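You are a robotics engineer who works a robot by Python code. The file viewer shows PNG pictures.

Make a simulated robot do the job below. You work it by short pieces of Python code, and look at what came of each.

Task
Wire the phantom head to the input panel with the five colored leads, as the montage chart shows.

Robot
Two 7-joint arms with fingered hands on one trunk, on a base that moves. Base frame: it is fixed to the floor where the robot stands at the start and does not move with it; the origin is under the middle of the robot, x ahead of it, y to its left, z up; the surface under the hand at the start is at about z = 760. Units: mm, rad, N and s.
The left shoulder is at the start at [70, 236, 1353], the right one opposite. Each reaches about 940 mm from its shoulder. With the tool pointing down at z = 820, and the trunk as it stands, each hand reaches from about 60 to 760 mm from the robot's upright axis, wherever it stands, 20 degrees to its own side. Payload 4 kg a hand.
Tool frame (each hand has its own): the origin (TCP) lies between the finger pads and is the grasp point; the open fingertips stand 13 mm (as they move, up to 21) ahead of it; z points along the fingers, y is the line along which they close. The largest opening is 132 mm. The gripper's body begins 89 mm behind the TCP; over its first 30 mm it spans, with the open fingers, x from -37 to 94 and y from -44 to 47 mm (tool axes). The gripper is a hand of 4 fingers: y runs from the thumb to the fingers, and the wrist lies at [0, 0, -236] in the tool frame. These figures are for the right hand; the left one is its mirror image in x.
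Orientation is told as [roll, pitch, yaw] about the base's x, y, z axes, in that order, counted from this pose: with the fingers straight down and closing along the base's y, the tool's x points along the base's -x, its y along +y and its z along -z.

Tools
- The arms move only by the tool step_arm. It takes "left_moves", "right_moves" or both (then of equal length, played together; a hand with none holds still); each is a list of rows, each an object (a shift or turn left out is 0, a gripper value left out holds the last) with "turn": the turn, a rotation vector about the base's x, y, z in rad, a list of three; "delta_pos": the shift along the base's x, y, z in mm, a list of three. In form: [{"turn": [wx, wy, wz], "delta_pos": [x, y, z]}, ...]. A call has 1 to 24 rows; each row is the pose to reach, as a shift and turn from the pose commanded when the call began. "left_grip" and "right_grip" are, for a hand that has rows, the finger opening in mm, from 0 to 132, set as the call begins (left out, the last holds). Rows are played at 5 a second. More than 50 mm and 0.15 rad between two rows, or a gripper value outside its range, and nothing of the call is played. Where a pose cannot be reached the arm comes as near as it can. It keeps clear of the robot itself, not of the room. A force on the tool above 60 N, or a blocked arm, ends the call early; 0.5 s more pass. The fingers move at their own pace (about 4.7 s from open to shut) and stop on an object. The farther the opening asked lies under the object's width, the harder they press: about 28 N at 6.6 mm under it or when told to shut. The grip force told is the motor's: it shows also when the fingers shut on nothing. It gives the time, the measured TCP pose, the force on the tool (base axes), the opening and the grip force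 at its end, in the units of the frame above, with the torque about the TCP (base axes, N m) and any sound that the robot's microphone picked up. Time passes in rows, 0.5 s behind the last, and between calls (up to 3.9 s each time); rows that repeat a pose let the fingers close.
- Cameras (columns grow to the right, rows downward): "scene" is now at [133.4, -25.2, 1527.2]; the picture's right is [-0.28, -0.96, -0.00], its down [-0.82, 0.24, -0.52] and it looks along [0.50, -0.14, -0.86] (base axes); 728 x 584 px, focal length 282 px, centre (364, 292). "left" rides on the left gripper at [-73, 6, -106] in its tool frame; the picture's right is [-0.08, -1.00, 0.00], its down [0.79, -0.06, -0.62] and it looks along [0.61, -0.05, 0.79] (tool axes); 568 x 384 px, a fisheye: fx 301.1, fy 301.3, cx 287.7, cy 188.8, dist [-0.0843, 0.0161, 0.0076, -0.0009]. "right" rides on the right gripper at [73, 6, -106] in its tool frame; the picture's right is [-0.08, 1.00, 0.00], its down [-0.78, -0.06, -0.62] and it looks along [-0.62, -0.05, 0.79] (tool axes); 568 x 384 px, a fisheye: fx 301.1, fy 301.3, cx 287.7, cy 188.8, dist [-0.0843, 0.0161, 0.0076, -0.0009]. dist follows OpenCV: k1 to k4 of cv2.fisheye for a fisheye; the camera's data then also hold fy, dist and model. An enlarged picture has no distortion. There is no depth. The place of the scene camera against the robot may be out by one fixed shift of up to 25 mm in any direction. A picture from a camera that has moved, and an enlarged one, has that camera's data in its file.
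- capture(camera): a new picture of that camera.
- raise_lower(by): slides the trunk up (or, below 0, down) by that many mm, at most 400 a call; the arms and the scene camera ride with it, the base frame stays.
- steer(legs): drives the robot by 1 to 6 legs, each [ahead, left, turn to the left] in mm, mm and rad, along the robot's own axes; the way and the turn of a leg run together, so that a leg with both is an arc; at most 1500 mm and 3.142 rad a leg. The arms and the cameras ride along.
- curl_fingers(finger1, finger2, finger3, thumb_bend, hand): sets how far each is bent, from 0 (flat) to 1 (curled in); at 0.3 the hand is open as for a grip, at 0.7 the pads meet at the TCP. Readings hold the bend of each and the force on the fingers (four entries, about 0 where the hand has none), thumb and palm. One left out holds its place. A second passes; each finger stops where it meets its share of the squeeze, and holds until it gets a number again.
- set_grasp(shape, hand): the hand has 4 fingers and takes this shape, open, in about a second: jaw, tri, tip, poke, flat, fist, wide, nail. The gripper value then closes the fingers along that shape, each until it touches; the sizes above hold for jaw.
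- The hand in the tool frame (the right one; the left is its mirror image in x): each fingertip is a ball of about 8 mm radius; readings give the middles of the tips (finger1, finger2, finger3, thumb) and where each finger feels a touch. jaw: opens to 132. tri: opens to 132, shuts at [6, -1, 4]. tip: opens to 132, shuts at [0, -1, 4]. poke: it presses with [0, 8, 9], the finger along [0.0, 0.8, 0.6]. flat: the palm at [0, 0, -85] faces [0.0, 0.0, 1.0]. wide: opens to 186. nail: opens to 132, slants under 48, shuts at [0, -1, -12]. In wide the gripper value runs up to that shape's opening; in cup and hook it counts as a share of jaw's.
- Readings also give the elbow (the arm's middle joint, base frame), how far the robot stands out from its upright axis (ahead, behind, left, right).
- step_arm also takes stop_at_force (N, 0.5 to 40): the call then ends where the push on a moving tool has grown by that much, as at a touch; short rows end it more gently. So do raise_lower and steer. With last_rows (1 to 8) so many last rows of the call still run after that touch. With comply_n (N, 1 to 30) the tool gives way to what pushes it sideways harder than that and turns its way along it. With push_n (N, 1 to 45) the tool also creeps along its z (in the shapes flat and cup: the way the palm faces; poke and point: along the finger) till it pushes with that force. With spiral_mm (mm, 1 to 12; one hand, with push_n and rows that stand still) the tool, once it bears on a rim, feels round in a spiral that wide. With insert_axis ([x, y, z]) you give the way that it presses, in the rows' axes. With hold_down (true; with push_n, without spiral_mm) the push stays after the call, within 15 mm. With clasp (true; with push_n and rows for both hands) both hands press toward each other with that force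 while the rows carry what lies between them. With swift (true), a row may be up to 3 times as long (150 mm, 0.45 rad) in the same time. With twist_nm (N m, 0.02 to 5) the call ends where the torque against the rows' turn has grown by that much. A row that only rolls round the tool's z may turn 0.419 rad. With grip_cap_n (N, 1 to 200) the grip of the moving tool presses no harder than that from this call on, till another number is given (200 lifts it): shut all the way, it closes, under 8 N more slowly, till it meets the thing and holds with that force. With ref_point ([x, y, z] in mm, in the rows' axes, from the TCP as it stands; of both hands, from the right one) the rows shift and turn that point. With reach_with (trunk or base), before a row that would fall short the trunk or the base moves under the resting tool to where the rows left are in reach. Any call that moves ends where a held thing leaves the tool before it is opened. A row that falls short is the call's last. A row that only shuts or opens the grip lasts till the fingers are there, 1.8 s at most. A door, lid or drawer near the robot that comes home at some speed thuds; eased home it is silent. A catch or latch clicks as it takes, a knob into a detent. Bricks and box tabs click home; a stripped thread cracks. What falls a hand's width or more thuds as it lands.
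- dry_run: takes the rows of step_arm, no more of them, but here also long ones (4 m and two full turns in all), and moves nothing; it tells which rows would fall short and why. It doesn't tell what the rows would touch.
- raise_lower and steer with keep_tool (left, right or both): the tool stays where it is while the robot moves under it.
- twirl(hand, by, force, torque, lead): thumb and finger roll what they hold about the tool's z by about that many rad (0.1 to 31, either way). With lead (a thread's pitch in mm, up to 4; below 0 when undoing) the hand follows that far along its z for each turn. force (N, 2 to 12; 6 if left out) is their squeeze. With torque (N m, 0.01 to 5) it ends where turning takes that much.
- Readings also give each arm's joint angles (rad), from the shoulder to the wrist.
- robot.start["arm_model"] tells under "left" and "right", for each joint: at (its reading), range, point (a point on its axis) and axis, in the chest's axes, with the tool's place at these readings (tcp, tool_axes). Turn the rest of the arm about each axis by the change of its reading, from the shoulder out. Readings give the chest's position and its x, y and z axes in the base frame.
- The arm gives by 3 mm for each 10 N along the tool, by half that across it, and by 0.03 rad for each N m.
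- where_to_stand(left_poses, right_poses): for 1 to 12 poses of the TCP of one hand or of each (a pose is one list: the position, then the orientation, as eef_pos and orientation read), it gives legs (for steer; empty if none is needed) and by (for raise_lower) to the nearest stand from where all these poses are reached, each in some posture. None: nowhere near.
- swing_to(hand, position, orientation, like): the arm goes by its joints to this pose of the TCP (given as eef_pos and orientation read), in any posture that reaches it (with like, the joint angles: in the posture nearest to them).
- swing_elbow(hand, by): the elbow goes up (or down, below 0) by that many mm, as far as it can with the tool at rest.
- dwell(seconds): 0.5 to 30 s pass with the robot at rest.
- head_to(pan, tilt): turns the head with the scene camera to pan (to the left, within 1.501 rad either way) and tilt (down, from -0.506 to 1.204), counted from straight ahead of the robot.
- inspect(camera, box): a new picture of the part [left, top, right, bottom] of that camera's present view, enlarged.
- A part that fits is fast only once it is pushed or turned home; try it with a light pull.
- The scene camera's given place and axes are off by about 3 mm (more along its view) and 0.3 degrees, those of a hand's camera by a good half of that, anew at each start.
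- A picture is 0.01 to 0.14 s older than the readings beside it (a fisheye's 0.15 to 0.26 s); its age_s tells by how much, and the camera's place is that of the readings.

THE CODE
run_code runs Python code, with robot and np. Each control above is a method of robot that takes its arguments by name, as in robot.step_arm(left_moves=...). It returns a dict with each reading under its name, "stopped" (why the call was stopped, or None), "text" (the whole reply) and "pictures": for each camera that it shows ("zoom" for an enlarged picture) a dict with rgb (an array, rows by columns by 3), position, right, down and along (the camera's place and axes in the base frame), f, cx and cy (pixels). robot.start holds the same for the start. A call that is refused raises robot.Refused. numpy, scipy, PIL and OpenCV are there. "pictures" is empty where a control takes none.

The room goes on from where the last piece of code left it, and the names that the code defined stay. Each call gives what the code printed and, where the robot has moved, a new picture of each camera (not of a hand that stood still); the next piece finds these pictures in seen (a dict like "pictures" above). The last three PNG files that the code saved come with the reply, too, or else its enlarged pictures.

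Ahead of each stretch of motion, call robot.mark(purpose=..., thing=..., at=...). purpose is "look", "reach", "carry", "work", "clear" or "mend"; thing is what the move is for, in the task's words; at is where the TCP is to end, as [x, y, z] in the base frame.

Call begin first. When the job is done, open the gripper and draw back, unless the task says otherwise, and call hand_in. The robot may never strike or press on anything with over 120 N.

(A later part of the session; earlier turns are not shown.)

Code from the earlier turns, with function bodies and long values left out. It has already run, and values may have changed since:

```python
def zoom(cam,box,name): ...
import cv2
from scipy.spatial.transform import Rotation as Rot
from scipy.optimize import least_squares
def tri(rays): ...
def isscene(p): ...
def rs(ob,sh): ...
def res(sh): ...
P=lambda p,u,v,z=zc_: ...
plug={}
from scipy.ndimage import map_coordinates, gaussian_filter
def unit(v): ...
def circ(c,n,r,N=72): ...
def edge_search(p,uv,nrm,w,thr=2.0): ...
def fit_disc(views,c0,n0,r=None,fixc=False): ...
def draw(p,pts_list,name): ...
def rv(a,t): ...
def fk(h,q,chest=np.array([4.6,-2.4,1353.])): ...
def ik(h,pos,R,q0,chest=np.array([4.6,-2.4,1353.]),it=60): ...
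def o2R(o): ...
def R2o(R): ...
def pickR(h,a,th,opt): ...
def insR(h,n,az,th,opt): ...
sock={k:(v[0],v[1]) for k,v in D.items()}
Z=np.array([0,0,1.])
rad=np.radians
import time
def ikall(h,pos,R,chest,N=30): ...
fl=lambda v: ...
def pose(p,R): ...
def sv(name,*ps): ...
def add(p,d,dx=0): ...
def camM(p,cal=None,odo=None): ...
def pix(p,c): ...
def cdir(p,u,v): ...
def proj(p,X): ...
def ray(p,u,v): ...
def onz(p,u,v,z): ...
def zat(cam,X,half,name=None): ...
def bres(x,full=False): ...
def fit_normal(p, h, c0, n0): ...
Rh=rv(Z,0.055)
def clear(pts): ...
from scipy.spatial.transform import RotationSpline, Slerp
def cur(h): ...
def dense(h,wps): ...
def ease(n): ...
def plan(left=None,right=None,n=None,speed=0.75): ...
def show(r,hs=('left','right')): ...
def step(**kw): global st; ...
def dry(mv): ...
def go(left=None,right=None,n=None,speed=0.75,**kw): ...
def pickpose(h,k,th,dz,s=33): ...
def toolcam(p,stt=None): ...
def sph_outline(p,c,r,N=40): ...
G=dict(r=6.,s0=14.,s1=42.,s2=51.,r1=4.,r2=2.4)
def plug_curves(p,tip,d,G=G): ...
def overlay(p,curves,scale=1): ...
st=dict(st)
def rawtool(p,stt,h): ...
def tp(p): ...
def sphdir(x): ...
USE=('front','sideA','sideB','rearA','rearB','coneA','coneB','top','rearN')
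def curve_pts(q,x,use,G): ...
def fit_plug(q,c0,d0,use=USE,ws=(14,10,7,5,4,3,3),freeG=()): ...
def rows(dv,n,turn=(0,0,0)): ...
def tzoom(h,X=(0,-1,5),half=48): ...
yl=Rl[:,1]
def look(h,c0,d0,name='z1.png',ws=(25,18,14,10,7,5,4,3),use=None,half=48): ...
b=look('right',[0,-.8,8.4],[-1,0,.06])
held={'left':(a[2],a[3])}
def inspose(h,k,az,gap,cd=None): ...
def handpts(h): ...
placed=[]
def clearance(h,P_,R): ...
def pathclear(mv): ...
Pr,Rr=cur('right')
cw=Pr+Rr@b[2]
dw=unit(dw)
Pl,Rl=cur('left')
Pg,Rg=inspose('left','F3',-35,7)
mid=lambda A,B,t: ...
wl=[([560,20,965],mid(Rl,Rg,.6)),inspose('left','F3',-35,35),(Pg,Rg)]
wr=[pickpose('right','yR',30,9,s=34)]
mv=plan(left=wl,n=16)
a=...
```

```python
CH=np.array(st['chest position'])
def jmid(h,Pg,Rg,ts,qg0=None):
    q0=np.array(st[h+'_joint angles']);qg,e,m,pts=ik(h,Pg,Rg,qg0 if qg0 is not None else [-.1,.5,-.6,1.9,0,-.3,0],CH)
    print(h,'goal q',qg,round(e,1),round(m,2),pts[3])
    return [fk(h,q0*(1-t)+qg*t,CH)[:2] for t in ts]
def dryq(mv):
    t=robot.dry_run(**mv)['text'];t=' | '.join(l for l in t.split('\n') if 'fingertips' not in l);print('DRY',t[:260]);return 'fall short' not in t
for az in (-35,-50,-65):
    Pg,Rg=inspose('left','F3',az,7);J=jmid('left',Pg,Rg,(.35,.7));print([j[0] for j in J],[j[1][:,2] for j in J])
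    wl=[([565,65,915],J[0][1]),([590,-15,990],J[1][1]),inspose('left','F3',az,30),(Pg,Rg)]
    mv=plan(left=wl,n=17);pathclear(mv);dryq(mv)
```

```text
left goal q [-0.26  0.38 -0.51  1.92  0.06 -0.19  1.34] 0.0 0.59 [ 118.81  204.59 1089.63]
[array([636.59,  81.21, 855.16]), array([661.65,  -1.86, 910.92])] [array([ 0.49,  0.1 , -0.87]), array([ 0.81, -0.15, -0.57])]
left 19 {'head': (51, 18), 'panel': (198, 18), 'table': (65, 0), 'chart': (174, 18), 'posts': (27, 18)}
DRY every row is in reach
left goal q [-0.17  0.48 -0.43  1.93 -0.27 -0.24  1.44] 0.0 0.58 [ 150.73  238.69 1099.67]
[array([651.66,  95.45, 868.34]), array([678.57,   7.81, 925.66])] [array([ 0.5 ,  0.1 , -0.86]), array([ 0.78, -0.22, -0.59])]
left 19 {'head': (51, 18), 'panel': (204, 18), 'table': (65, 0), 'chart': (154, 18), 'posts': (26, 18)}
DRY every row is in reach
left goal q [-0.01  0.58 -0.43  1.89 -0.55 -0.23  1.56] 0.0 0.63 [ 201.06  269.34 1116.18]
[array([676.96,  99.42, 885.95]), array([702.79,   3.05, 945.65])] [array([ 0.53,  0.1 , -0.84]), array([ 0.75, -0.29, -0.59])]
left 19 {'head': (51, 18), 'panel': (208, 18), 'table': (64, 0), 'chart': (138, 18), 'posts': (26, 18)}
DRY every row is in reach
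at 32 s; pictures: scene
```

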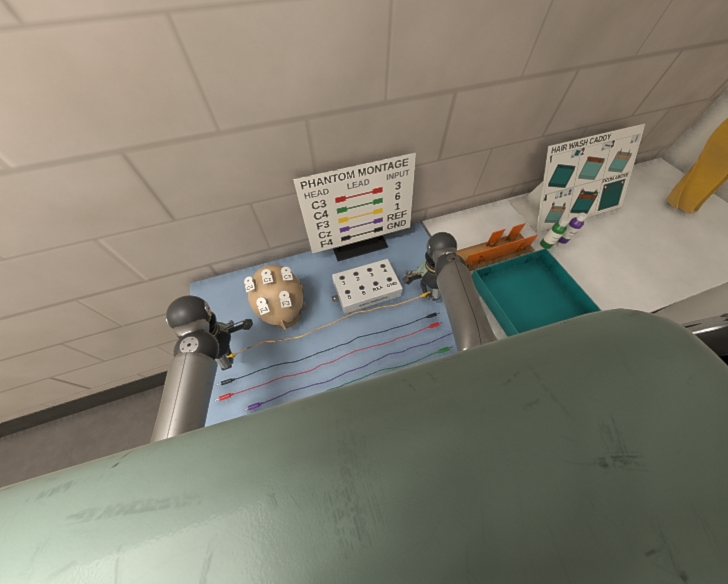

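```python
az=-35
Pg,Rg=inspose('left','F3',az,7);J=jmid('left',Pg,Rg,(.35,.7));print(clearance('left',*inspose('left','F3',az,-14.5)))
wl=[([565,65,915],J[0][1]),([590,-15,990],J[1][1]),inspose('left','F3',az,30),(Pg,Rg)]
mv=plan(left=wl,n=19);mv['right_moves']=rows([0,0,0],5)+plan(right=wr,n=14)['right_moves']
if dryq(mv):
    robot.mark(purpose='carry',thing='yellow lead, plug for F3',at=fl(inspose('left','F3',-35,-14)[0]))
    step(**mv,right_grip=21)
    a=look('left',*held['left'],half=60);sv('z1.png',a[0],a[1]);sF=zat('scene',sock['F3'][0],30,'z2.png')
```

```text
left goal q [-0.26  0.38 -0.51  1.92  0.06 -0.19  1.34] 0.0 0.59 [ 118.81  204.59 1089.63]
{'head': np.float64(30.265396205288525), 'panel': np.float64(185.1256086966576), 'table': np.float64(174.91028014106064), 'chart': np.float64(166.01772438835826), 'posts': np.float64(6.601860068964985)}
DRY every row is in reach
t 34.8 stopped: stopped in row 13 (left hand): the held thing left the tool; the commanded pose is now the measured one {"left joints allow a turn about the tool's z of": [4.189, -2.094], "right joints allow a turn about the tool's z of": [3.316, -5.411], 'heard': 'thud', 'stopped in row 13 (left hand)': 'the held thing left the tool; the commanded pose is now the measured one'}
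  left [593.6, -17.5, 993.9] [0.846, -0.58, -1.327] F [0.1, 0.5, -0.9] T [0.0, 0.01, 0.02] w 0.0 g 2.5 [0.0, 0.1, 0.0, 0.1, 0.0, 0.0] 
    tips [[-23.4, 97.9, -8.0], [-0.1, 6.6, 6.3], [23.3, 102.7, -10.9], [0.1, -8.7, 3.8]] q [-0.36, 0.377, -0.476, 2.227, 0.326, -0.787, 0.82]
  right [630.9, -519.7, 776.1] [-0.005, -0.278, -1.463] F [-0.4, 0.0, -0.9] T [0.01, -0.02, 0.01] w 20.3 g 0.0 [0.0, 0.0, 0.0, 0.1, 0.0, 0.0] 
    tips [[23.9, 98.1, -7.3], [-0.4, 19.0, 5.3], [-23.1, 103.2, -12.4], [0.0, -19.5, 3.7]] q [0.188, 0.239, -0.154, 1.258, 0.106, -1.415, -0.103]
left plug c [ 3.99 -0.07 17.3 ] d [0.876, 0.128, 0.466] ok 0.52
at 35 s; pictures: scene, right, left, z1.png, z2.png
```

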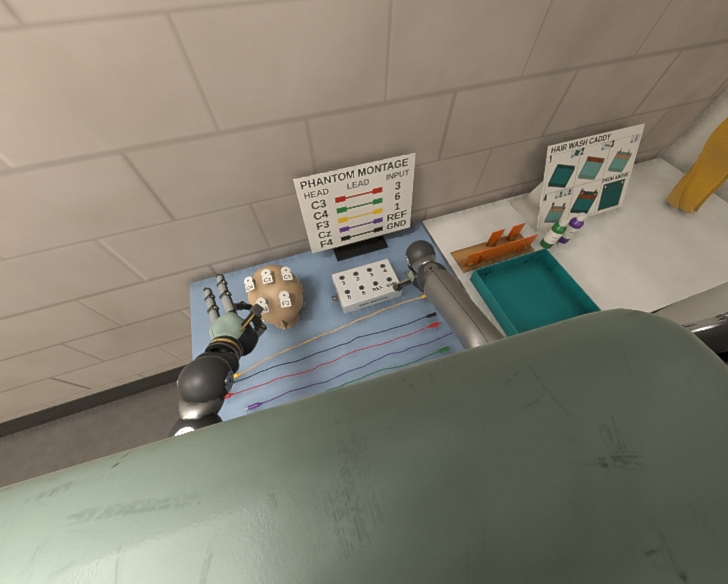

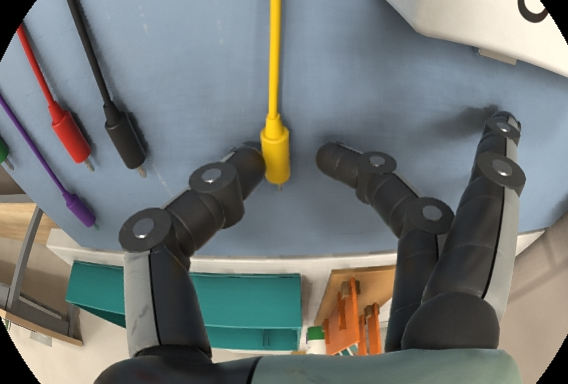

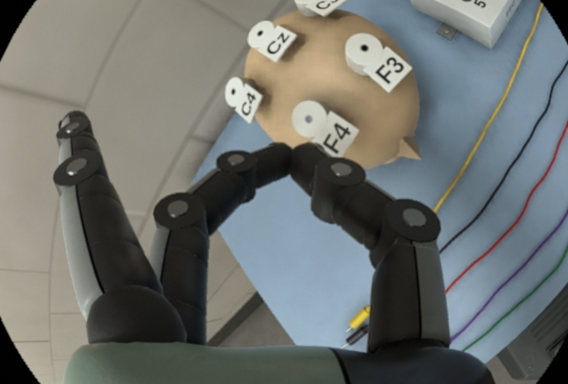

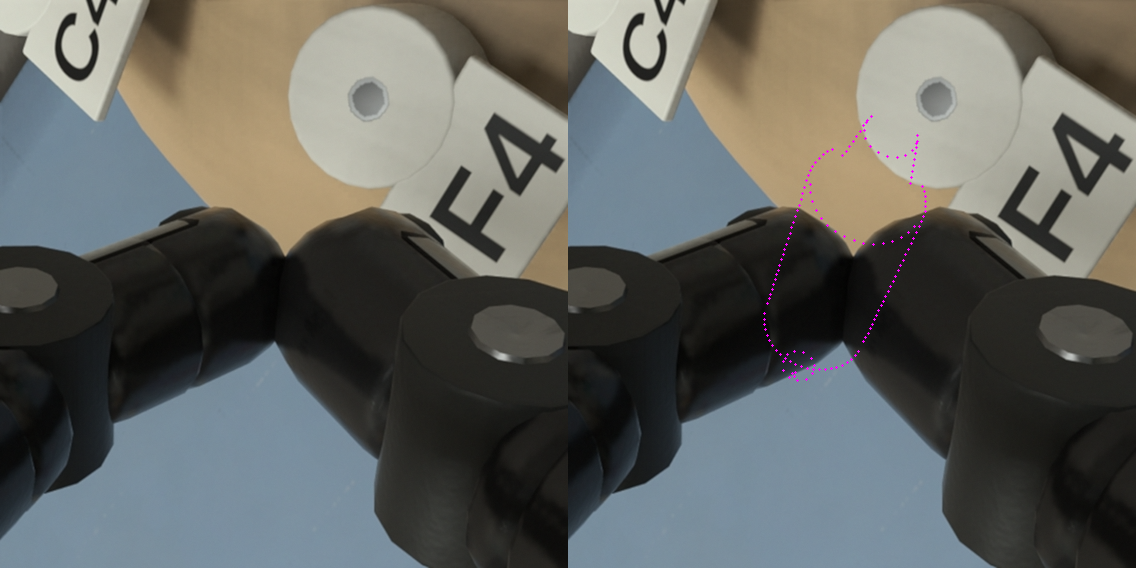

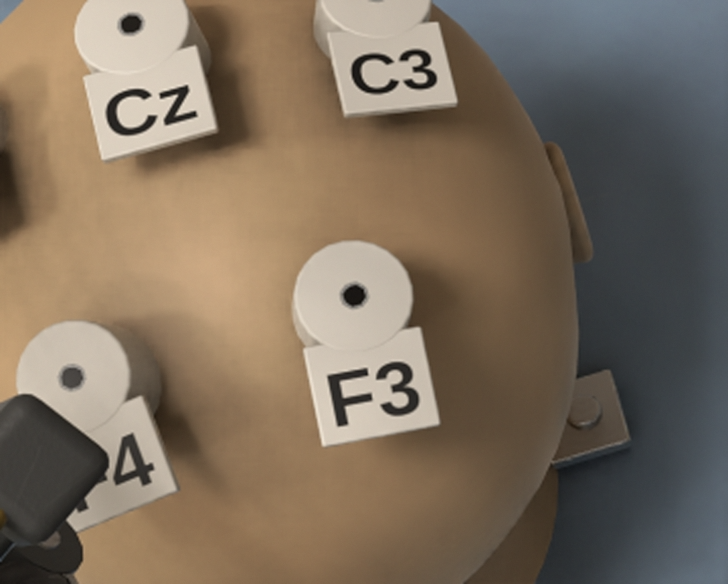

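```python
hF=zat('left',[680,-50,945],130,'z3.png');hF_st=st
Pr,Rr=cur('right')
robot.mark(purpose='mend',thing='yellow lead, right plug',at=fl(Pr))
step(right_moves=rows([0,0,26],3))
st=robot.set_grasp(shape='nail',hand='right');show(st,['right'])
step(right_moves=rows([-4,0,-2],18),right_grip=22)
p=tzoom('right',(0,-1,-5),90);sv('z1.png',p)
Pr,Rr=cur('right');sr=zat('scene',Pr,30,'z2.png')
```

```text
t 36.3 stopped: None {"right joints allow a turn about the tool's z of": [3.665, -5.411]}
  right [630.0, -519.4, 802.0] [-0.003, -0.276, -1.462] F [-0.3, -0.6, -0.3] T [-0.02, -0.01, -0.02] w 20.3 g 0.0 [0.1, 0.0, 0.0, 0.1, 0.0, 0.0] 
    tips [[23.9, 98.1, -7.3], [-0.4, 19.0, 5.3], [-23.1, 103.2, -12.4], [0.0, -19.5, 3.7]] q [0.173, 0.25, -0.141, 1.349, 0.103, -1.489, -0.112]
t 37.2 stopped: None {}
  right [630.1, -519.3, 802.0] [-0.003, -0.276, -1.462] F [-0.2, -0.3, 0.4] T [0.0, 0.01, 0.0] w 130.6 g 0.0 [0.0, 0.0, 0.0, 0.0, 0.0, 0.0] 
    tips [[23.2, 96.4, -6.7], [0.5, 72.4, 5.2], [-23.1, 103.2, -12.4], [-0.7, -72.8, 5.2]] q [0.173, 0.25, -0.143, 1.349, 0.103, -1.489, -0.11]
t 43.7 stopped: None {"right joints allow a turn about the tool's z of": [3.665, -5.411]}
  right [627.8, -519.5, 800.2] [-0.003, -0.276, -1.462] F [-0.1, 0.5, -0.4] T [0.0, -0.03, -0.02] w 22.3 g 0.0 [0.0, 0.0, 0.1, 0.0, 0.0, 0.0] 
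    tips [[22.4, 100.7, -11.1], [0.4, 19.1, -10.9], [-23.0, 102.6, -12.2], [0.3, -21.1, -12.7]] q [0.164, 0.25, -0.141, 1.354, 0.105, -1.487, -0.11]
at 44 s; pictures: scene, right, z3.png, z1.png, z2.png
```

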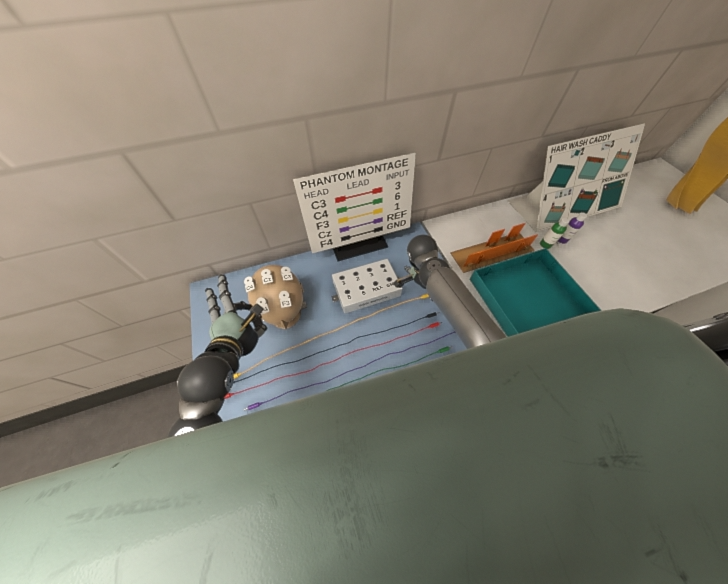

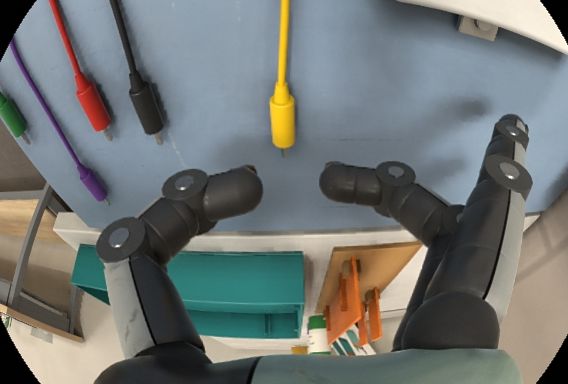

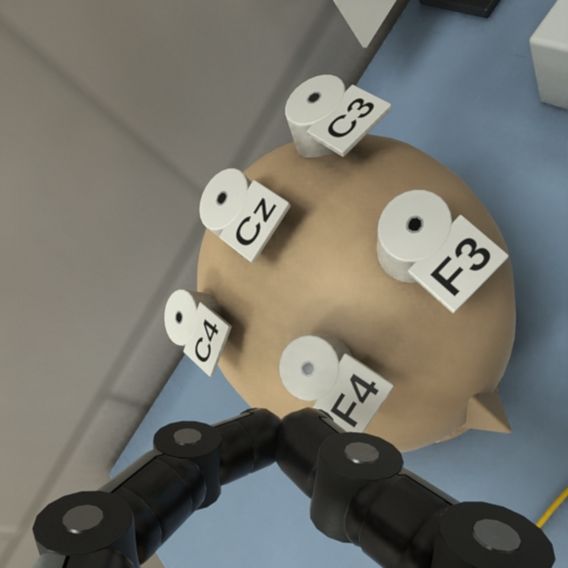

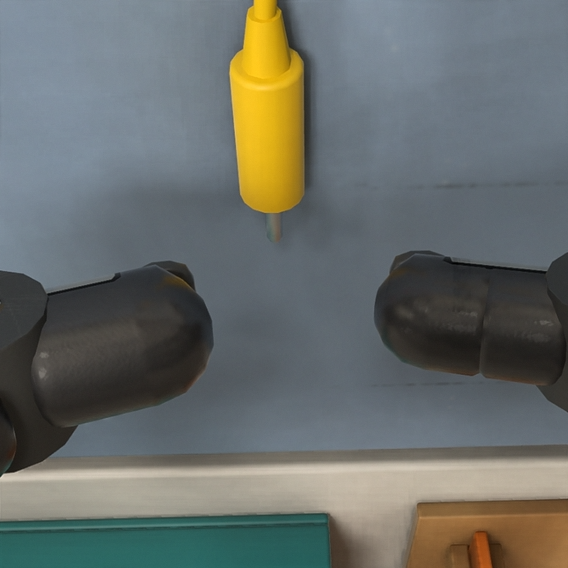

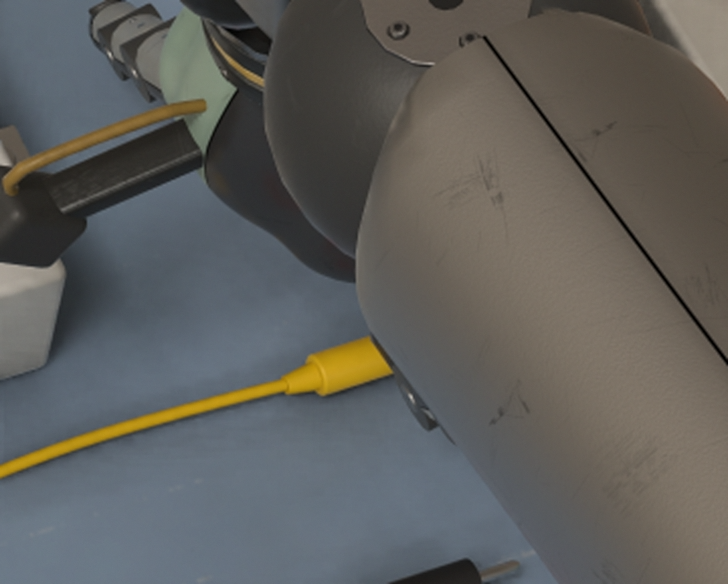

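```python
b=dict(seen['right']);b['cam']='right';q=tp(b)
def onx(q,u,v,x):
    o,d=ray(q,u,v);return o+d*(x-o[0])/d[0]
for n,uv,x_ in (('thDIP',(184,183),11.5),('thDIPl',(162,188),11),('thDIPr',(207,178),11),('thPIP',(118,238),13),('fDIP',(395,171),9.5),('fDIPl',(377,170),9),('fDIPr',(414,176),9),('f1PIP',(513,173),33.5),('f1DIP',(512,127),32)):print(n,onx(q,*uv,x_))
qq=tp(p)
for n,uv,x_ in (('thnail',(194,277),4),('thnail top',(165,262),6.6),('thball',(213,335),0),('fnail',(391,266),3),('fnail top',(420,251),5.5),('fball',(375,313),0)):print(n,onx(qq,*uv,x_))
n1=tzoom('right',(0,-14,-8),22);n2=tzoom('right',(0,14,-8),22);sv('z1.png',n1,n2)
f1=zat('left',[530,120,766],45);f2=zat('scene',[530,100,766],30);sv('z2.png',f1,f2)
```

```text
thDIP [ 11.5  -38.55 -20.88]
thDIPl [ 11.   -47.75 -22.28]
thDIPr [ 11.   -30.06 -18.13]
thPIP [ 13.   -54.71 -50.11]
fDIP [  9.5   38.93 -19.08]
fDIPl [  9.    32.39 -17.16]
fDIPr [  9.    45.79 -22.11]
f1PIP [ 33.5   60.94 -55.55]
f1DIP [ 32.    85.61 -25.43]
thnail [  4.   -13.3   -5.28]
thnail top [  6.6  -16.99  -4.97]
thball [  0.   -10.62 -13.54]
fnail [ 3.   14.19 -4.3 ]
fnail top [ 5.5  18.11 -4.79]
fball [  0.    11.37 -10.93]
at 44 s; pictures: z1.png, z2.png
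```

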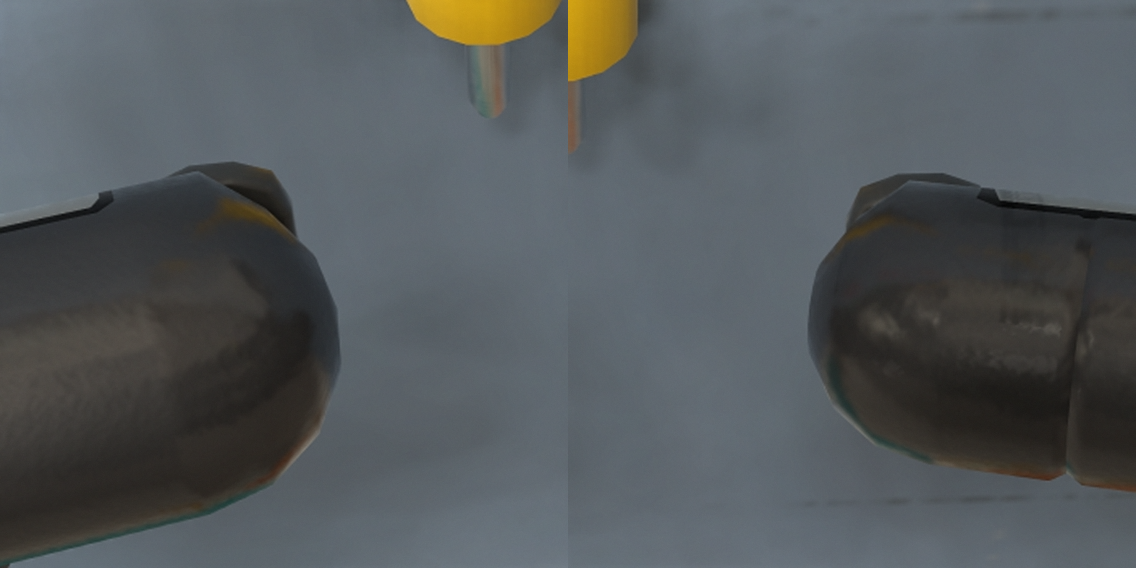

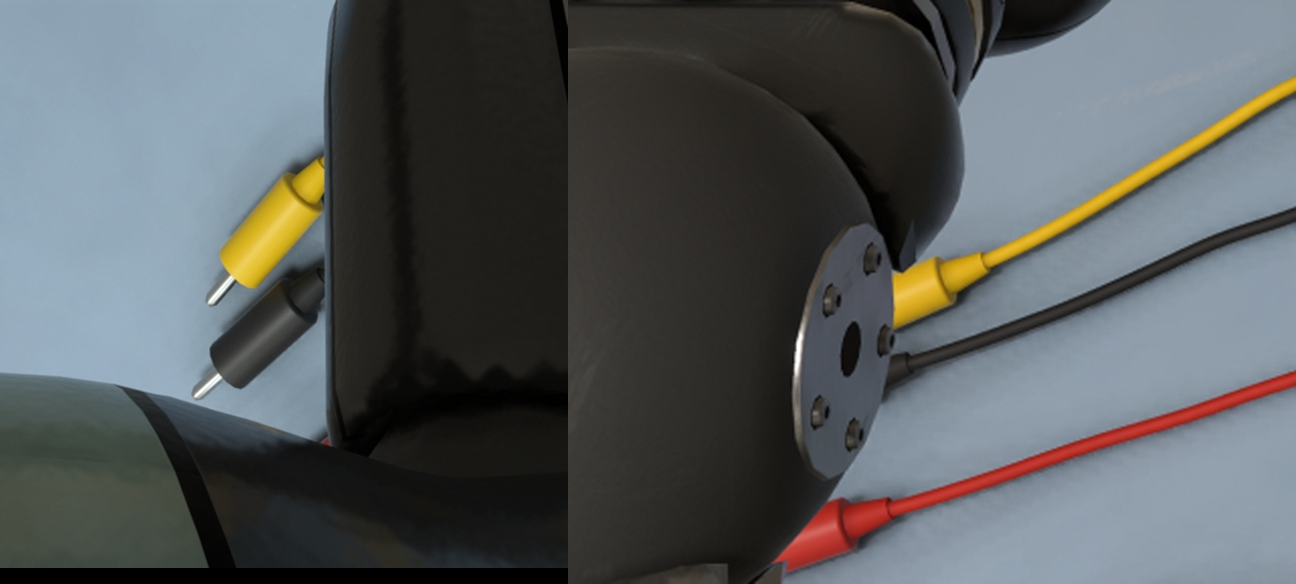

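```python
PINCH=np.array([0,-1,-12.])
def pickpose(h,k,th,dz,s=35,roll=0):
    A,d=plug[k];R=pickR(h,d,rad(th),'B');R=rv(np.cross(R[:,1],Z),rad(roll))@R;c=A-d*s;c[2]=759.3+12.5+dz
    return c-R@PINCH,R
def locate(h,k,uv=None,half=60,ws=(25,18,14,10,7,5,4,3)):
    P_,R=cur(h);A,d=plug[k];c=R.T@(A-d*28-P_);p=tzoom(h,c,half);q=tp(p)
    if uv is not None: o,rd=ray(q,*uv);c=o+rd*((c-o)@rd)
    c1,d1,ok,g=fit_plug(q,c,R.T@d,ws=ws);o,_=camM(q);ow=P_+R@o;cw=P_+R@c1;dw=R@d1
    print(h,k,'centre',cw,'dir',dw,'ok',round(ok,2),end=' ')
    t=(765.6-ow[2])/(cw[2]-ow[2]);cw=ow+(cw-ow)*(1+(t-1)*.5);cw[2]=765.3;dw[2]=0;dw=unit(dw);print('->',cw,'moved',cw-(A-d*28))
    if ok>.6: plug[k]=(cw+dw*28,dw)
    return overlay(q,plug_curves(q,c1+d1*28,d1).values())
Pr,Rr=cur('right');qq=tp(p)
def tonz(h,q,u,v,z=765.3):
    P_,R=cur(h);o,d=ray(q,u,v);o=P_+R@o;d=R@d;return o+d*(z-o[2])/d[2]
A=tonz('right',qq,275,242);B=tonz('right',qq,265,14);plug['yR']=(A,unit(A-B));print(A,B)
sv('z1.png',locate('right','yR'))
mv=plan(right=[pickpose('right','yR',25,6,roll=3.5)],n=5);pathclear(mv)
robot.mark(purpose='reach',thing='yellow lead, right plug',at=fl(pickpose('right','yR',25,0,roll=3.5)[0]))
step(**mv)
sv('z2.png',locate('right','yR'))
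```

```text
[ 626.71 -551.65  765.3 ] [ 623.94 -500.11  765.3 ]
right yR centre [ 624.99 -522.68  765.84] dir [ 0.05 -1.   -0.02] ok 0.87 -> [ 625.   -522.78  765.3 ] moved [-0.21  0.91  0.  ]
right 5 {'head': (263, 4), 'panel': (21, 4), 'table': (-6, 4), 'chart': (118, 0), 'posts': (271, 4)}
t 45.0 stopped: None {"right joints allow a turn about the tool's z of": [2.967, -5.585]}
  right [625.0, -521.7, 766.9] [0.068, -0.433, -1.545] F [0.4, -0.2, 0.2] T [-0.01, -0.01, -0.02] w 22.3 g 0.1 [0.0, 0.0, 0.1, 0.0, 0.0, 0.0] 
    tips [[22.4, 100.7, -11.1], [0.4, 19.1, -10.9], [-23.0, 102.6, -12.2], [0.3, -21.1, -12.7]] q [0.197, 0.33, -0.426, 1.244, 0.267, -1.37, 0.068]
right yR centre [ 623.92 -522.9   762.63] dir [ 0.05 -1.   -0.  ] ok 0.83 -> [ 623.83 -520.54  765.3 ] moved [-1.17  2.24  0.  ]
at 45 s; pictures: scene, right, z1.png, z2.png
```

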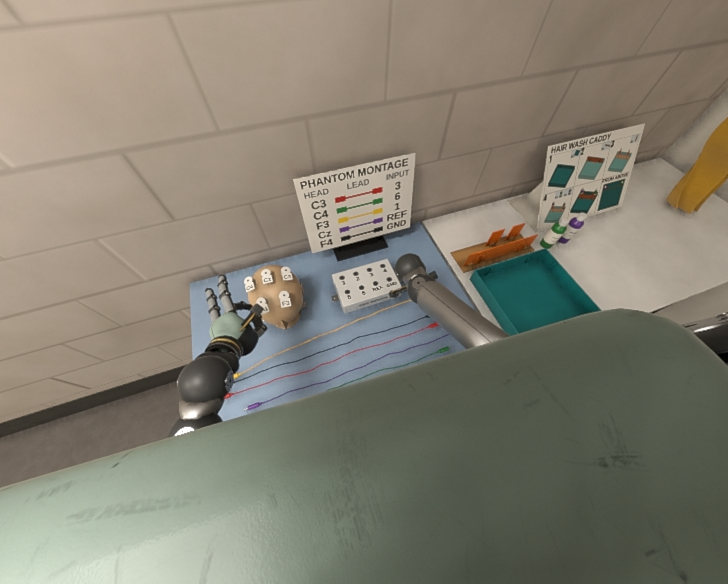

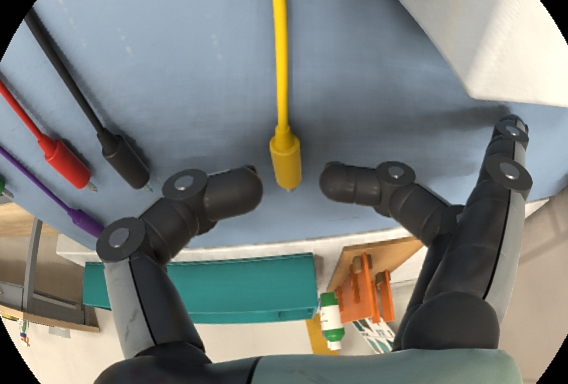

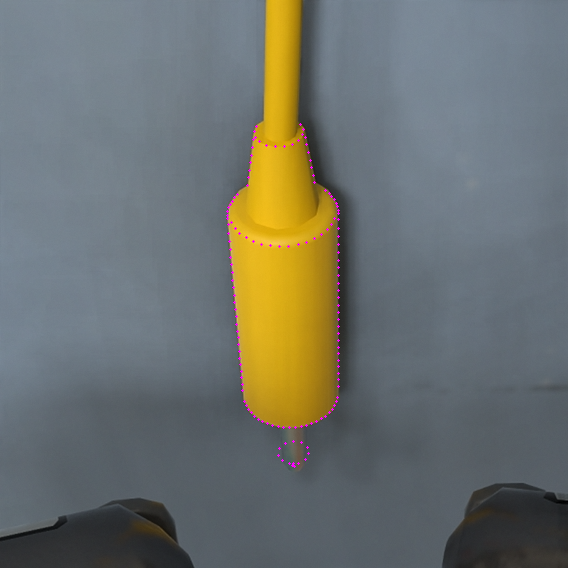

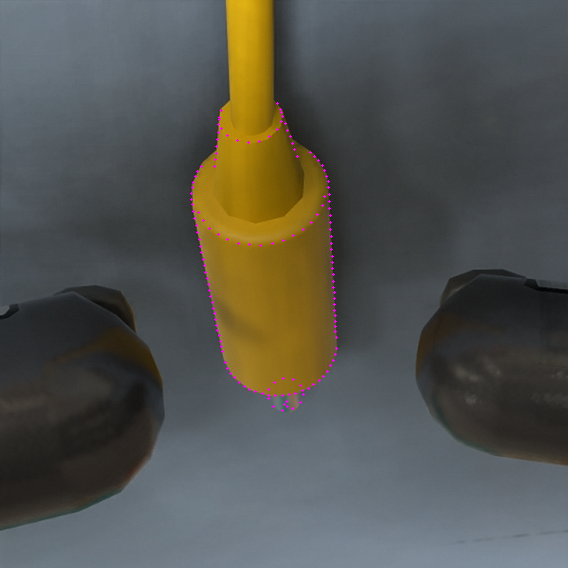

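```python
step(right_moves=[{'delta_pos':[0,0,-z]} for z in (3,5,6.5,7.5,8.5,9.5,10.5,11.5)],stop_at_force=4)
step(right_moves=rows([0,0,-.8],1)*2,right_grip=0,grip_cap_n=12)
d0=np.array([-np.cos(rad(25)),0,np.sin(rad(25))]);dn=np.array([np.sin(rad(25)),0,np.cos(rad(25))])
def look(h,c0,d0,ws=(25,18,14,10,7,5,4,3),use=None,half=48):
    p=tzoom(h,c0,half=half);q=tp(p)
    c1,d1,ok,g=fit_plug(q,np.array(c0,float),unit(d0),ws=ws,use=use or USE)
    dn=unit(np.array([0,0,1.])-d1*d1[2])
    print(h,'plug c',c1,'d',np.round(d1,3).tolist(),'theta %.1f s %.1f h %.1f'%(np.degrees(np.arcsin(d1[2])),28+(c1-PINCH)@d1,(c1-PINCH)@dn),'ok',round(ok,2))
    return p,overlay(q,plug_curves(q,c1+d1*28,d1).values()),c1,d1
b=look('right',PINCH+d0*6.3+dn*6.5,d0);sv('z1.png',b[0],b[1])
```

```text
t 47.0 stopped: stopped in row 7 (right hand): the force on the tool changed by as much as was asked; the commanded pose now lies on the row's line, as far along as the tool got {'right_touch': [None, None, None, [6.2, -22.9, -4.1]], "right joints allow a turn about the tool's z of": [2.793, -5.585], 'stopped in row 7 (right hand)': "the force on the tool changed by as much as was asked; the commanded pose now lies on the row's line, as far along as the tool got"}
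  right [625.6, -518.0, 759.5] [0.066, -0.433, -1.543] F [0.2, -0.2, 1.6] T [0.01, 0.05, -0.03] w 21.9 g 0.1 [0.0, 0.1, 0.1, 0.0, 1.2, 0.0] 
    tips [[23.7, 103.5, -12.4], [0.4, 19.1, -10.9], [-23.0, 102.6, -12.2], [-0.1, -20.3, -13.3]] q [0.199, 0.321, -0.431, 1.222, 0.265, -1.353, 0.072]
t 48.7 stopped: None {'right_touch': [[25.6, 99.9, -4.4], [-2.5, 4.1, -7.1], None, [-2.0, -7.6, -8.6]], "right joints allow a turn about the tool's z of": [2.793, -5.585]}
  right [624.8, -519.5, 760.1] [0.072, -0.43, -1.549] F [0.8, 0.8, 2.5] T [0.06, -0.25, 0.01] w 6.6 g 11.5 [2.4, 7.5, 0.1, 0.0, 7.7, 0.0] 
    tips [[22.7, 99.9, -10.4], [-0.4, 9.9, -10.3], [-23.2, 89.3, -1.5], [-0.6, -13.1, -13.2]] q [0.197, 0.321, -0.428, 1.222, 0.265, -1.346, 0.073]
right plug c [-12.3   -2.29   5.71] d [-0.96, 0.009, 0.279] theta 16.2 s 44.7 h 13.6 ok 0.53
at 49 s; pictures: scene, right, z1.png
```

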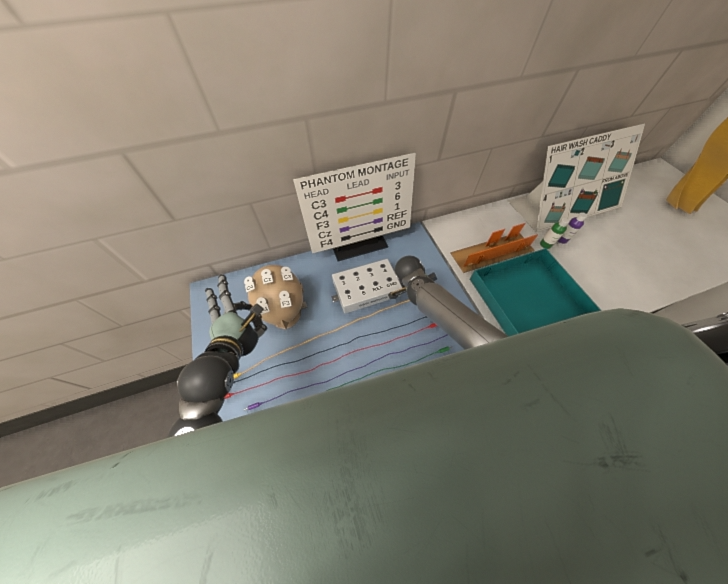

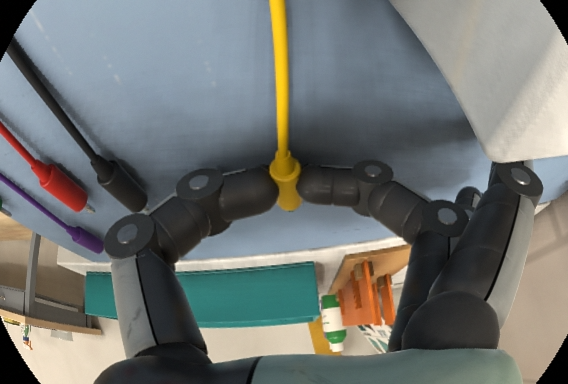

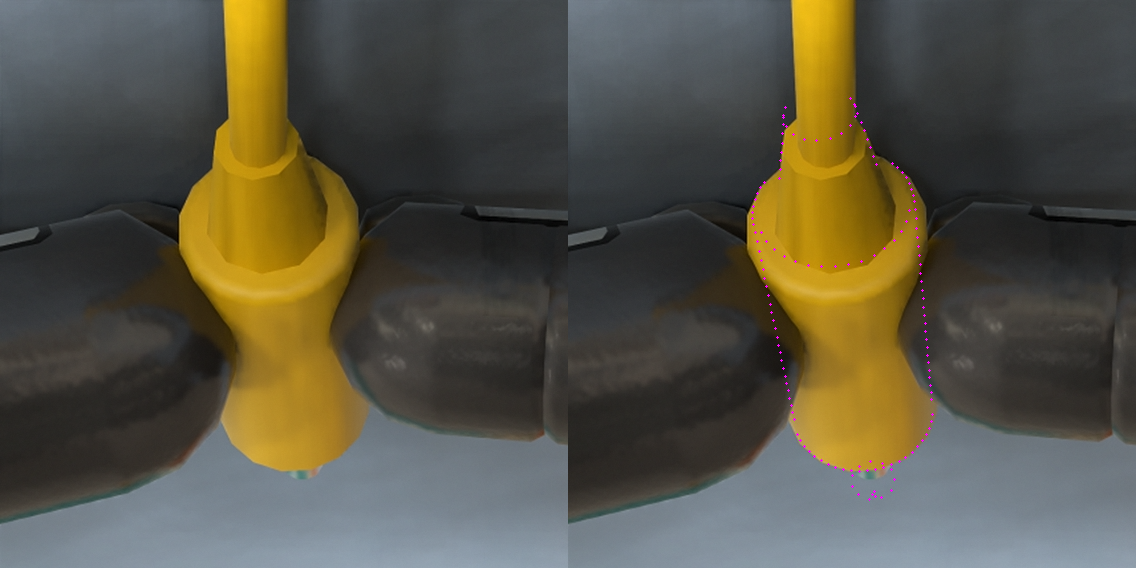

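```python
from scipy.optimize import differential_evolution, minimize
G.update(s2=51.6)
def model_pts(q,x):
    # fast model edges in tool frame: returns 3D points and 3D tangents
    o,M=q['_oM'];d=sphdir(x[3:5]);tip=x[:3]+d*28
    w=o-tip;sc_=-(w@d);w=w-d*(w@d);rho=np.linalg.norm(w);e1=w/rho;e2=np.array([d[1]*e1[2]-d[2]*e1[1],d[2]*e1[0]-d[0]*e1[2],d[0]*e1[1]-d[1]*e1[0]])
    ab=np.arccos(min(1,6/rho));rc=G['r1']+(G['r2']-G['r1'])*(sc_-42)/(G['s2']-42);ac=np.arccos(np.clip(rc/rho,-1,1))
    a=MA+MB*ab+MC*ac;ca,sa=np.cos(a)[:,None],np.sin(a)[:,None];er=ca*e1+sa*e2
    X=tip-MS[:,None]*d+MR[:,None]*er
    T=np.where((MB!=0)[:,None],d,np.where((MC!=0)[:,None],d+er*.167,-sa*e1+ca*e2))
    # pin points hidden by the body
    t=(14-MS)/(sc_-MS);lat=np.linalg.norm(MR[:,None]*er*(1-t)[:,None]+np.outer(t,w),axis=1)
    return X,T,(MS>=14)|(lat>6.15)
def mk():
    global MS,MR,MA,MB,MC
    L=[]
    for a in np.linspace(-1.35,1.35,22):L.append((14,5.93,a,0,0))
    for sg in(1,-1):
        for s_ in np.linspace(15,40.5,18):L.append((s_,5.93,0,sg,0))
        for a in np.linspace(1.5,2.3,8):L.append((41.2,5.93,sg*a,0,0))
        for s_ in np.linspace(43,51.4,7):L.append((s_,G['r1']+(G['r2']-G['r1'])*(s_-42)/(G['s2']-42),0,0,sg))
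        for s_ in np.linspace(3,11,5):L.append((s_,1.65,sg*.1,sg,0))
    for a in np.linspace(-2,2,10):L.append((G['s2'],G['r2'],a,0,0))
    for a in np.linspace(-1.3,1.3,8):L.append((42,G['r1'],a,0,0))
    for a in np.linspace(-1.3,1.3,8):L.append((41.5,5.8,a,0,0))
    MS,MR,MA,MB,MC=np.array(L).T
mk()
def vis_mask(q,X,tips):
    o,M=q['_oM'];v=np.ones(len(X),bool);D_=X-o;L=np.linalg.norm(D_,axis=1);D_=D_/L[:,None]
    for c,r in tips:
        t=np.minimum(D_@(c-o),L);v&=np.linalg.norm(o+D_*t[:,None]-c,axis=1)>r+.6
    return v
def edges2(q,x,tips):
    o,M=q['_oM'];X,T,v=model_pts(q,x);uv=pix(q,(X-o)@M);t=pix(q,(X+T*.05-o)@M)-uv
    n=np.stack([t[:,1],-t[:,0]],1);n/=np.linalg.norm(n,axis=1)[:,None]
    return uv,n,v&vis_mask(q,X,tips)
def fit2(q,c0,d0,tips=(),rng_=(5,3,5,.25,.12),seed=0):
    q['_oM']=camM(q);im=np.sqrt(q['rgb'].astype(float)+4)*16
    gx=gaussian_filter(im,(2,2,0),order=(0,1,0));gy=gaussian_filter(im,(2,2,0),order=(1,0,0))
    Jxx,Jxy,Jyy=(gx*gx).sum(2),(gx*gy).sum(2),(gy*gy).sum(2);m=Jxx+Jyy;k=(np.sqrt(m)/(np.sqrt(m)+2.0))/(m+1e-6)
    A_,B_=gaussian_filter((Jxx-Jyy)*k,1.5),gaussian_filter(2*Jxy*k,1.5)
    def score(x):
        uv,n,v=edges2(q,x,tips);co=[uv[:,1],uv[:,0]]
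        s_=map_coordinates(A_,co,order=1)*(n[:,0]**2-n[:,1]**2)+map_coordinates(B_,co,order=1)*2*n[:,0]*n[:,1]
        return -np.where(v,s_,.45).mean()
    x0=np.r_[c0,np.arctan2(d0[2],d0[0]),np.arcsin(d0[1])];r_=np.array(rng_)
    s_=differential_evolution(score,list(zip(x0-r_,x0+r_)),seed=seed,popsize=22,maxiter=70,tol=1e-3,polish=False,recombination=.9);x=s_.x
    for w in (5,3,3):
        uv,n,v=edges2(q,x,tips);e,ok=edge_search(q,uv,n,w,.7);ok&=v
        r2=least_squares(lambda x:((edges2(q,x,tips)[0]-e)*n).sum(1)[ok],x,loss='cauchy',f_scale=1.2);x=r2.x
    uv,n,v=edges2(q,x,tips);im=q['rgb'].copy()
    for (u_,v_) in uv[v]:cv2.circle(im,(int(round(u_)),int(round(v_))),1,(255,0,255),-1)
    d=sphdir(x[3:5]);u_,v_=proj(q,x[:3]+d*28.3)[0];cv2.circle(im,(int(round(u_)),int(round(v_))),2,(0,255,255),-1)
    return x[:3],d,(np.abs(r2.fun)<1.5).sum()/v.sum(),{'rgb':im}
def tipsof(h):
    t=np.array(st[h+'_fingertips']);return [(t[1]*[0,1,1],7.8),(t[3]*[0,1,1],9.6)]
def look(h,c0,d0,half=48,p=None,**kw):
    p=p or tzoom(h,c0,half=half);c1,d1,ok,im=fit2(tp(p),np.array(c0,float),unit(d0),tipsof(h),**kw)
    dn=unit(np.array([0,0,1.])-d1*d1[2])
    print(h,'plug c',c1,'d',np.round(d1,3).tolist(),'theta %.1f s %.1f h %.1f'%(np.degrees(np.arcsin(d1[2])),28+(c1-PINCH)@d1,(c1-PINCH)@dn),'ok',round(ok,2))
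    return p,im,c1,d1
t0=time.time();b=look('right',PINCH+d0*6.3+dn*5,d0,p=b[0]);print(time.time()-t0)
robot.mark(purpose='carry',thing='yellow lead, plug for input 1',at=fl(sock['1'][0]+[0,0,20]))
step(right_moves=rows([0,2,20],3))
b2=look('right',b[2],b[3]);sv('z1.png',b[1],b2[1],b2[0])
```

```text
right plug c [-5.22 -1.63 -4.04] d [-0.915, -0.003, 0.403] theta 23.8 s 36.0 h 5.2 ok 0.72
1.0651779174804688
t 49.7 stopped: None {'right_touch': [None, [0.2, 4.1, -9.1], None, [-0.1, -7.9, -8.7]], "right joints allow a turn about the tool's z of": [2.967, -5.585]}
  right [624.3, -518.1, 778.7] [0.067, -0.435, -1.545] F [-0.7, 0.0, -0.6] T [0.02, -0.03, -0.01] w 5.6 g 5.4 [0.0, 3.8, 0.0, 0.1, 3.8, 0.0] 
    tips [[22.9, 90.3, -2.2], [-0.4, 9.9, -10.3], [-22.2, 86.0, 0.8], [-0.6, -13.1, -13.2]] q [0.187, 0.342, -0.431, 1.299, 0.272, -1.412, 0.065]
right plug c [-4.16 -1.55 -5.03] d [-0.906, -0.009, 0.423] theta 25.0 s 34.7 h 4.6 ok 0.7
at 50 s; pictures: scene, right, z1.png
```

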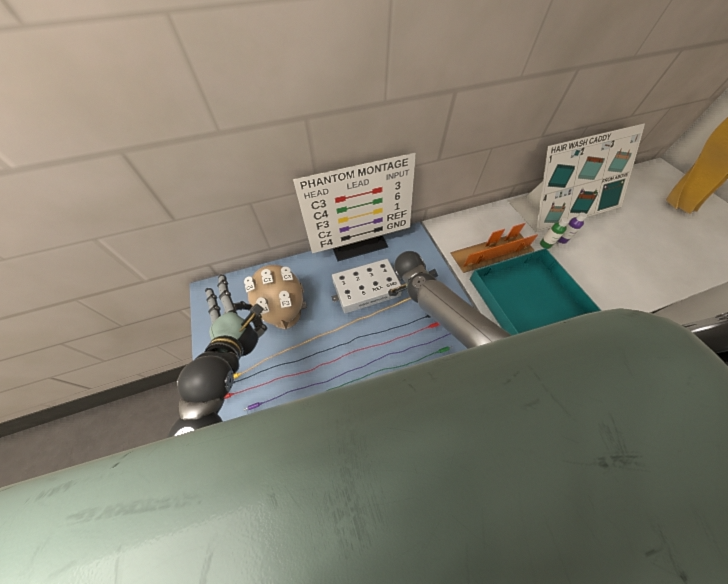

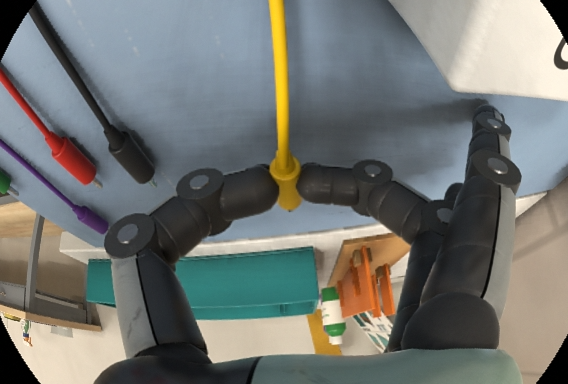

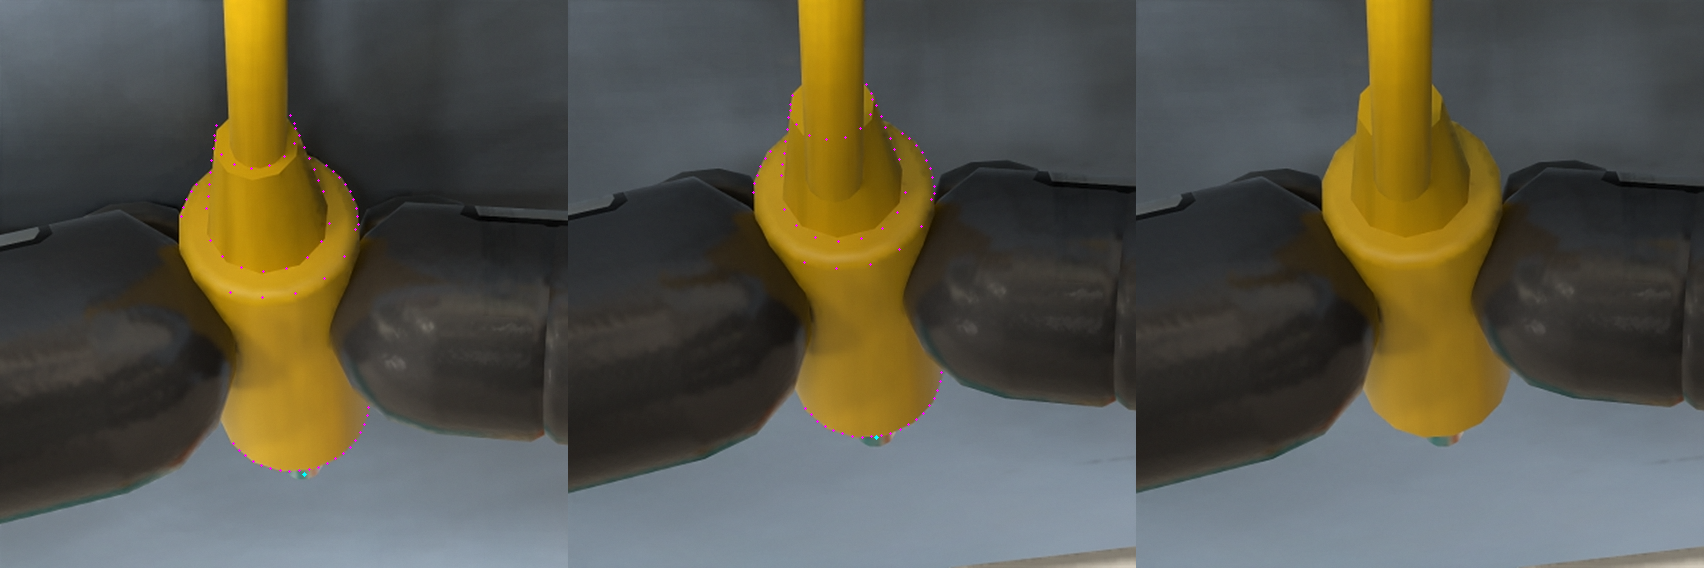

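```python
C0=np.array([-4.5,-1.5,-4.5])
pa=tzoom('right',C0)
st=robot.dwell(seconds=4);show(st,['right'])
pb=tzoom('right',C0)
b2=look('right',b2[2],b2[3],p=pb)
sv('z1.png',pa,pb,{'rgb':np.clip(128+3*(pb['rgb'].astype(int)-pa['rgb']),0,255).astype(np.uint8)})
```

```text
t 53.7 stopped: None {'left_mean force': [-0.14, 0.04, -0.05], 'right_mean force': [-0.15, -0.05, -0.29], 'right_touch': [None, [1.2, 4.1, -8.9], None, [0.4, -6.9, -9.1]]}
  right [624.8, -517.9, 778.6] [0.067, -0.435, -1.546] F [-0.6, 0.0, -0.1] T [0.01, -0.03, -0.01] w 5.6 g 5.6 [0.0, 3.8, 0.0, 0.0, 3.9, 0.0] 
    tips [[22.9, 90.3, -2.2], [-0.4, 9.9, -10.3], [-22.9, 85.4, 0.4], [-0.6, -13.1, -13.2]] q [0.188, 0.342, -0.431, 1.297, 0.272, -1.412, 0.066]
right plug c [-5.4  -1.68 -3.14] d [-0.918, -0.007, 0.397] theta 23.4 s 36.5 h 6.0 ok 0.74
at 54 s; pictures: scene, z1.png
```

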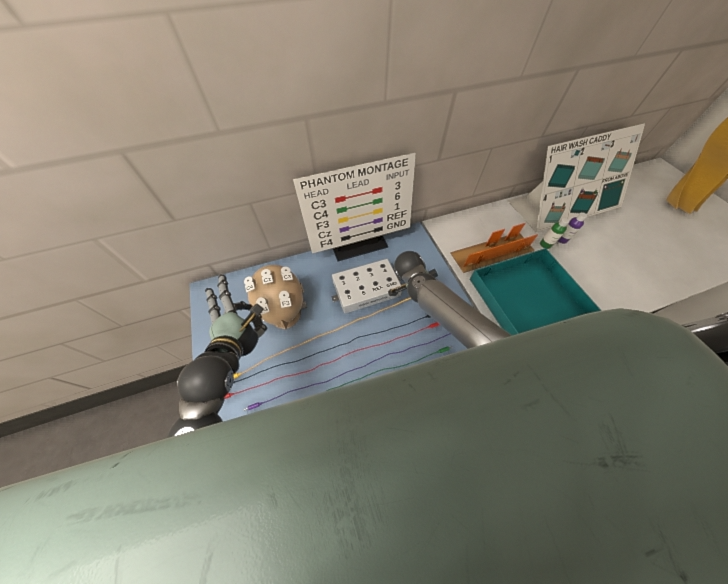

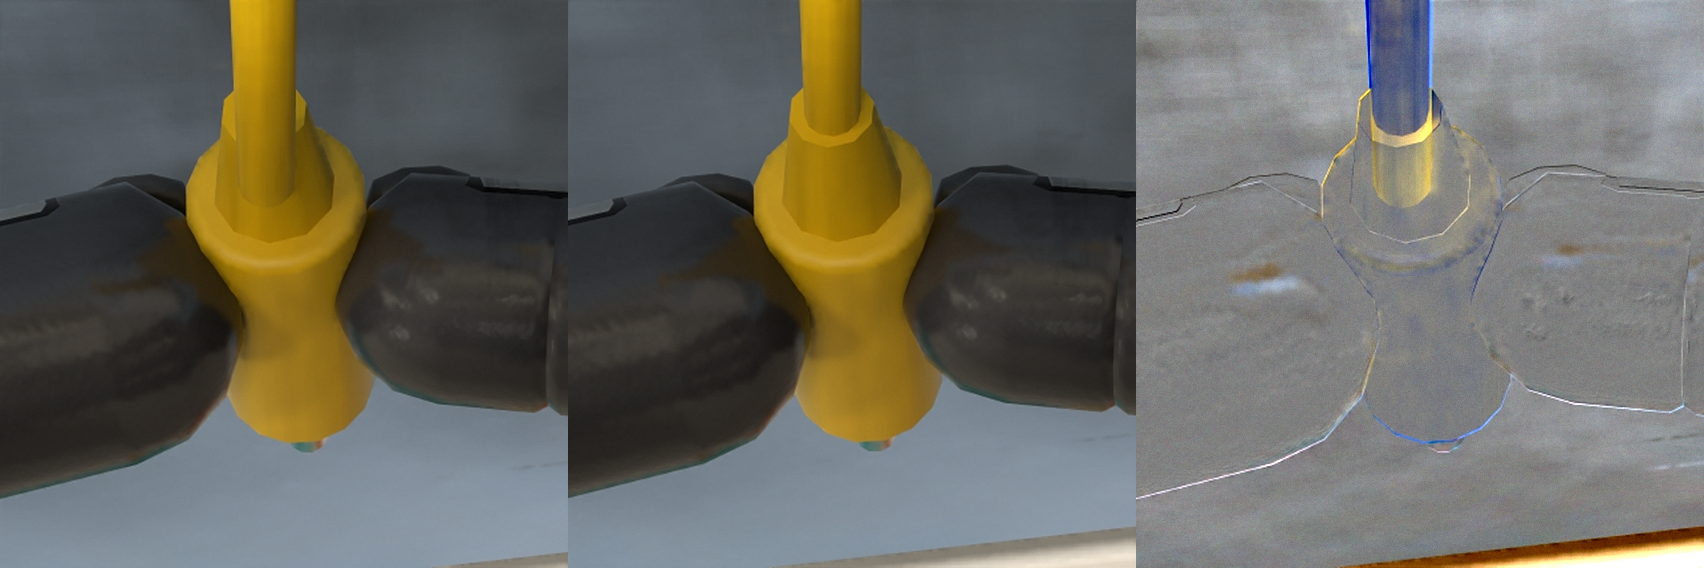

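```python
step(right_moves=rows([0,0,0],5),right_grip=0,grip_cap_n=14)
pc=tzoom('right',C0)
b2=look('right',b2[2],b2[3],p=pc)
sv('z1.png',pb,pc,{'rgb':np.clip(128+3*(pc['rgb'].astype(int)-pb['rgb']),0,255).astype(np.uint8)})
sr=zat('scene',[600,-300,766],60,'z2.png')
```

```text
t 54.7 stopped: None {'left_mean force': [0.02, 0.38, 0.17], 'right_mean force': [0.11, -0.24, -0.06], 'right_touch': [None, [-1.2, 3.9, -8.3], None, [0.5, -7.4, -9.4]], "right joints allow a turn about the tool's z of": [2.967, -5.585]}
  right [624.7, -517.9, 778.6] [0.067, -0.435, -1.546] F [0.1, -0.2, 0.2] T [-0.02, 0.0, 0.03] w 5.6 g 6.0 [0.1, 5.1, 0.0, 0.1, 5.2, 0.1] 
    tips [[22.8, 85.2, -0.1], [0.4, 9.0, -11.1], [-22.9, 85.4, 0.4], [-0.6, -13.1, -13.2]] q [0.188, 0.342, -0.431, 1.297, 0.272, -1.412, 0.066]
right plug c [-5.46 -1.71 -3.13] d [-0.918, -0.006, 0.397] theta 23.4 s 36.5 h 6.0 ok 0.73
at 55 s; pictures: scene, z1.png, z2.png
```

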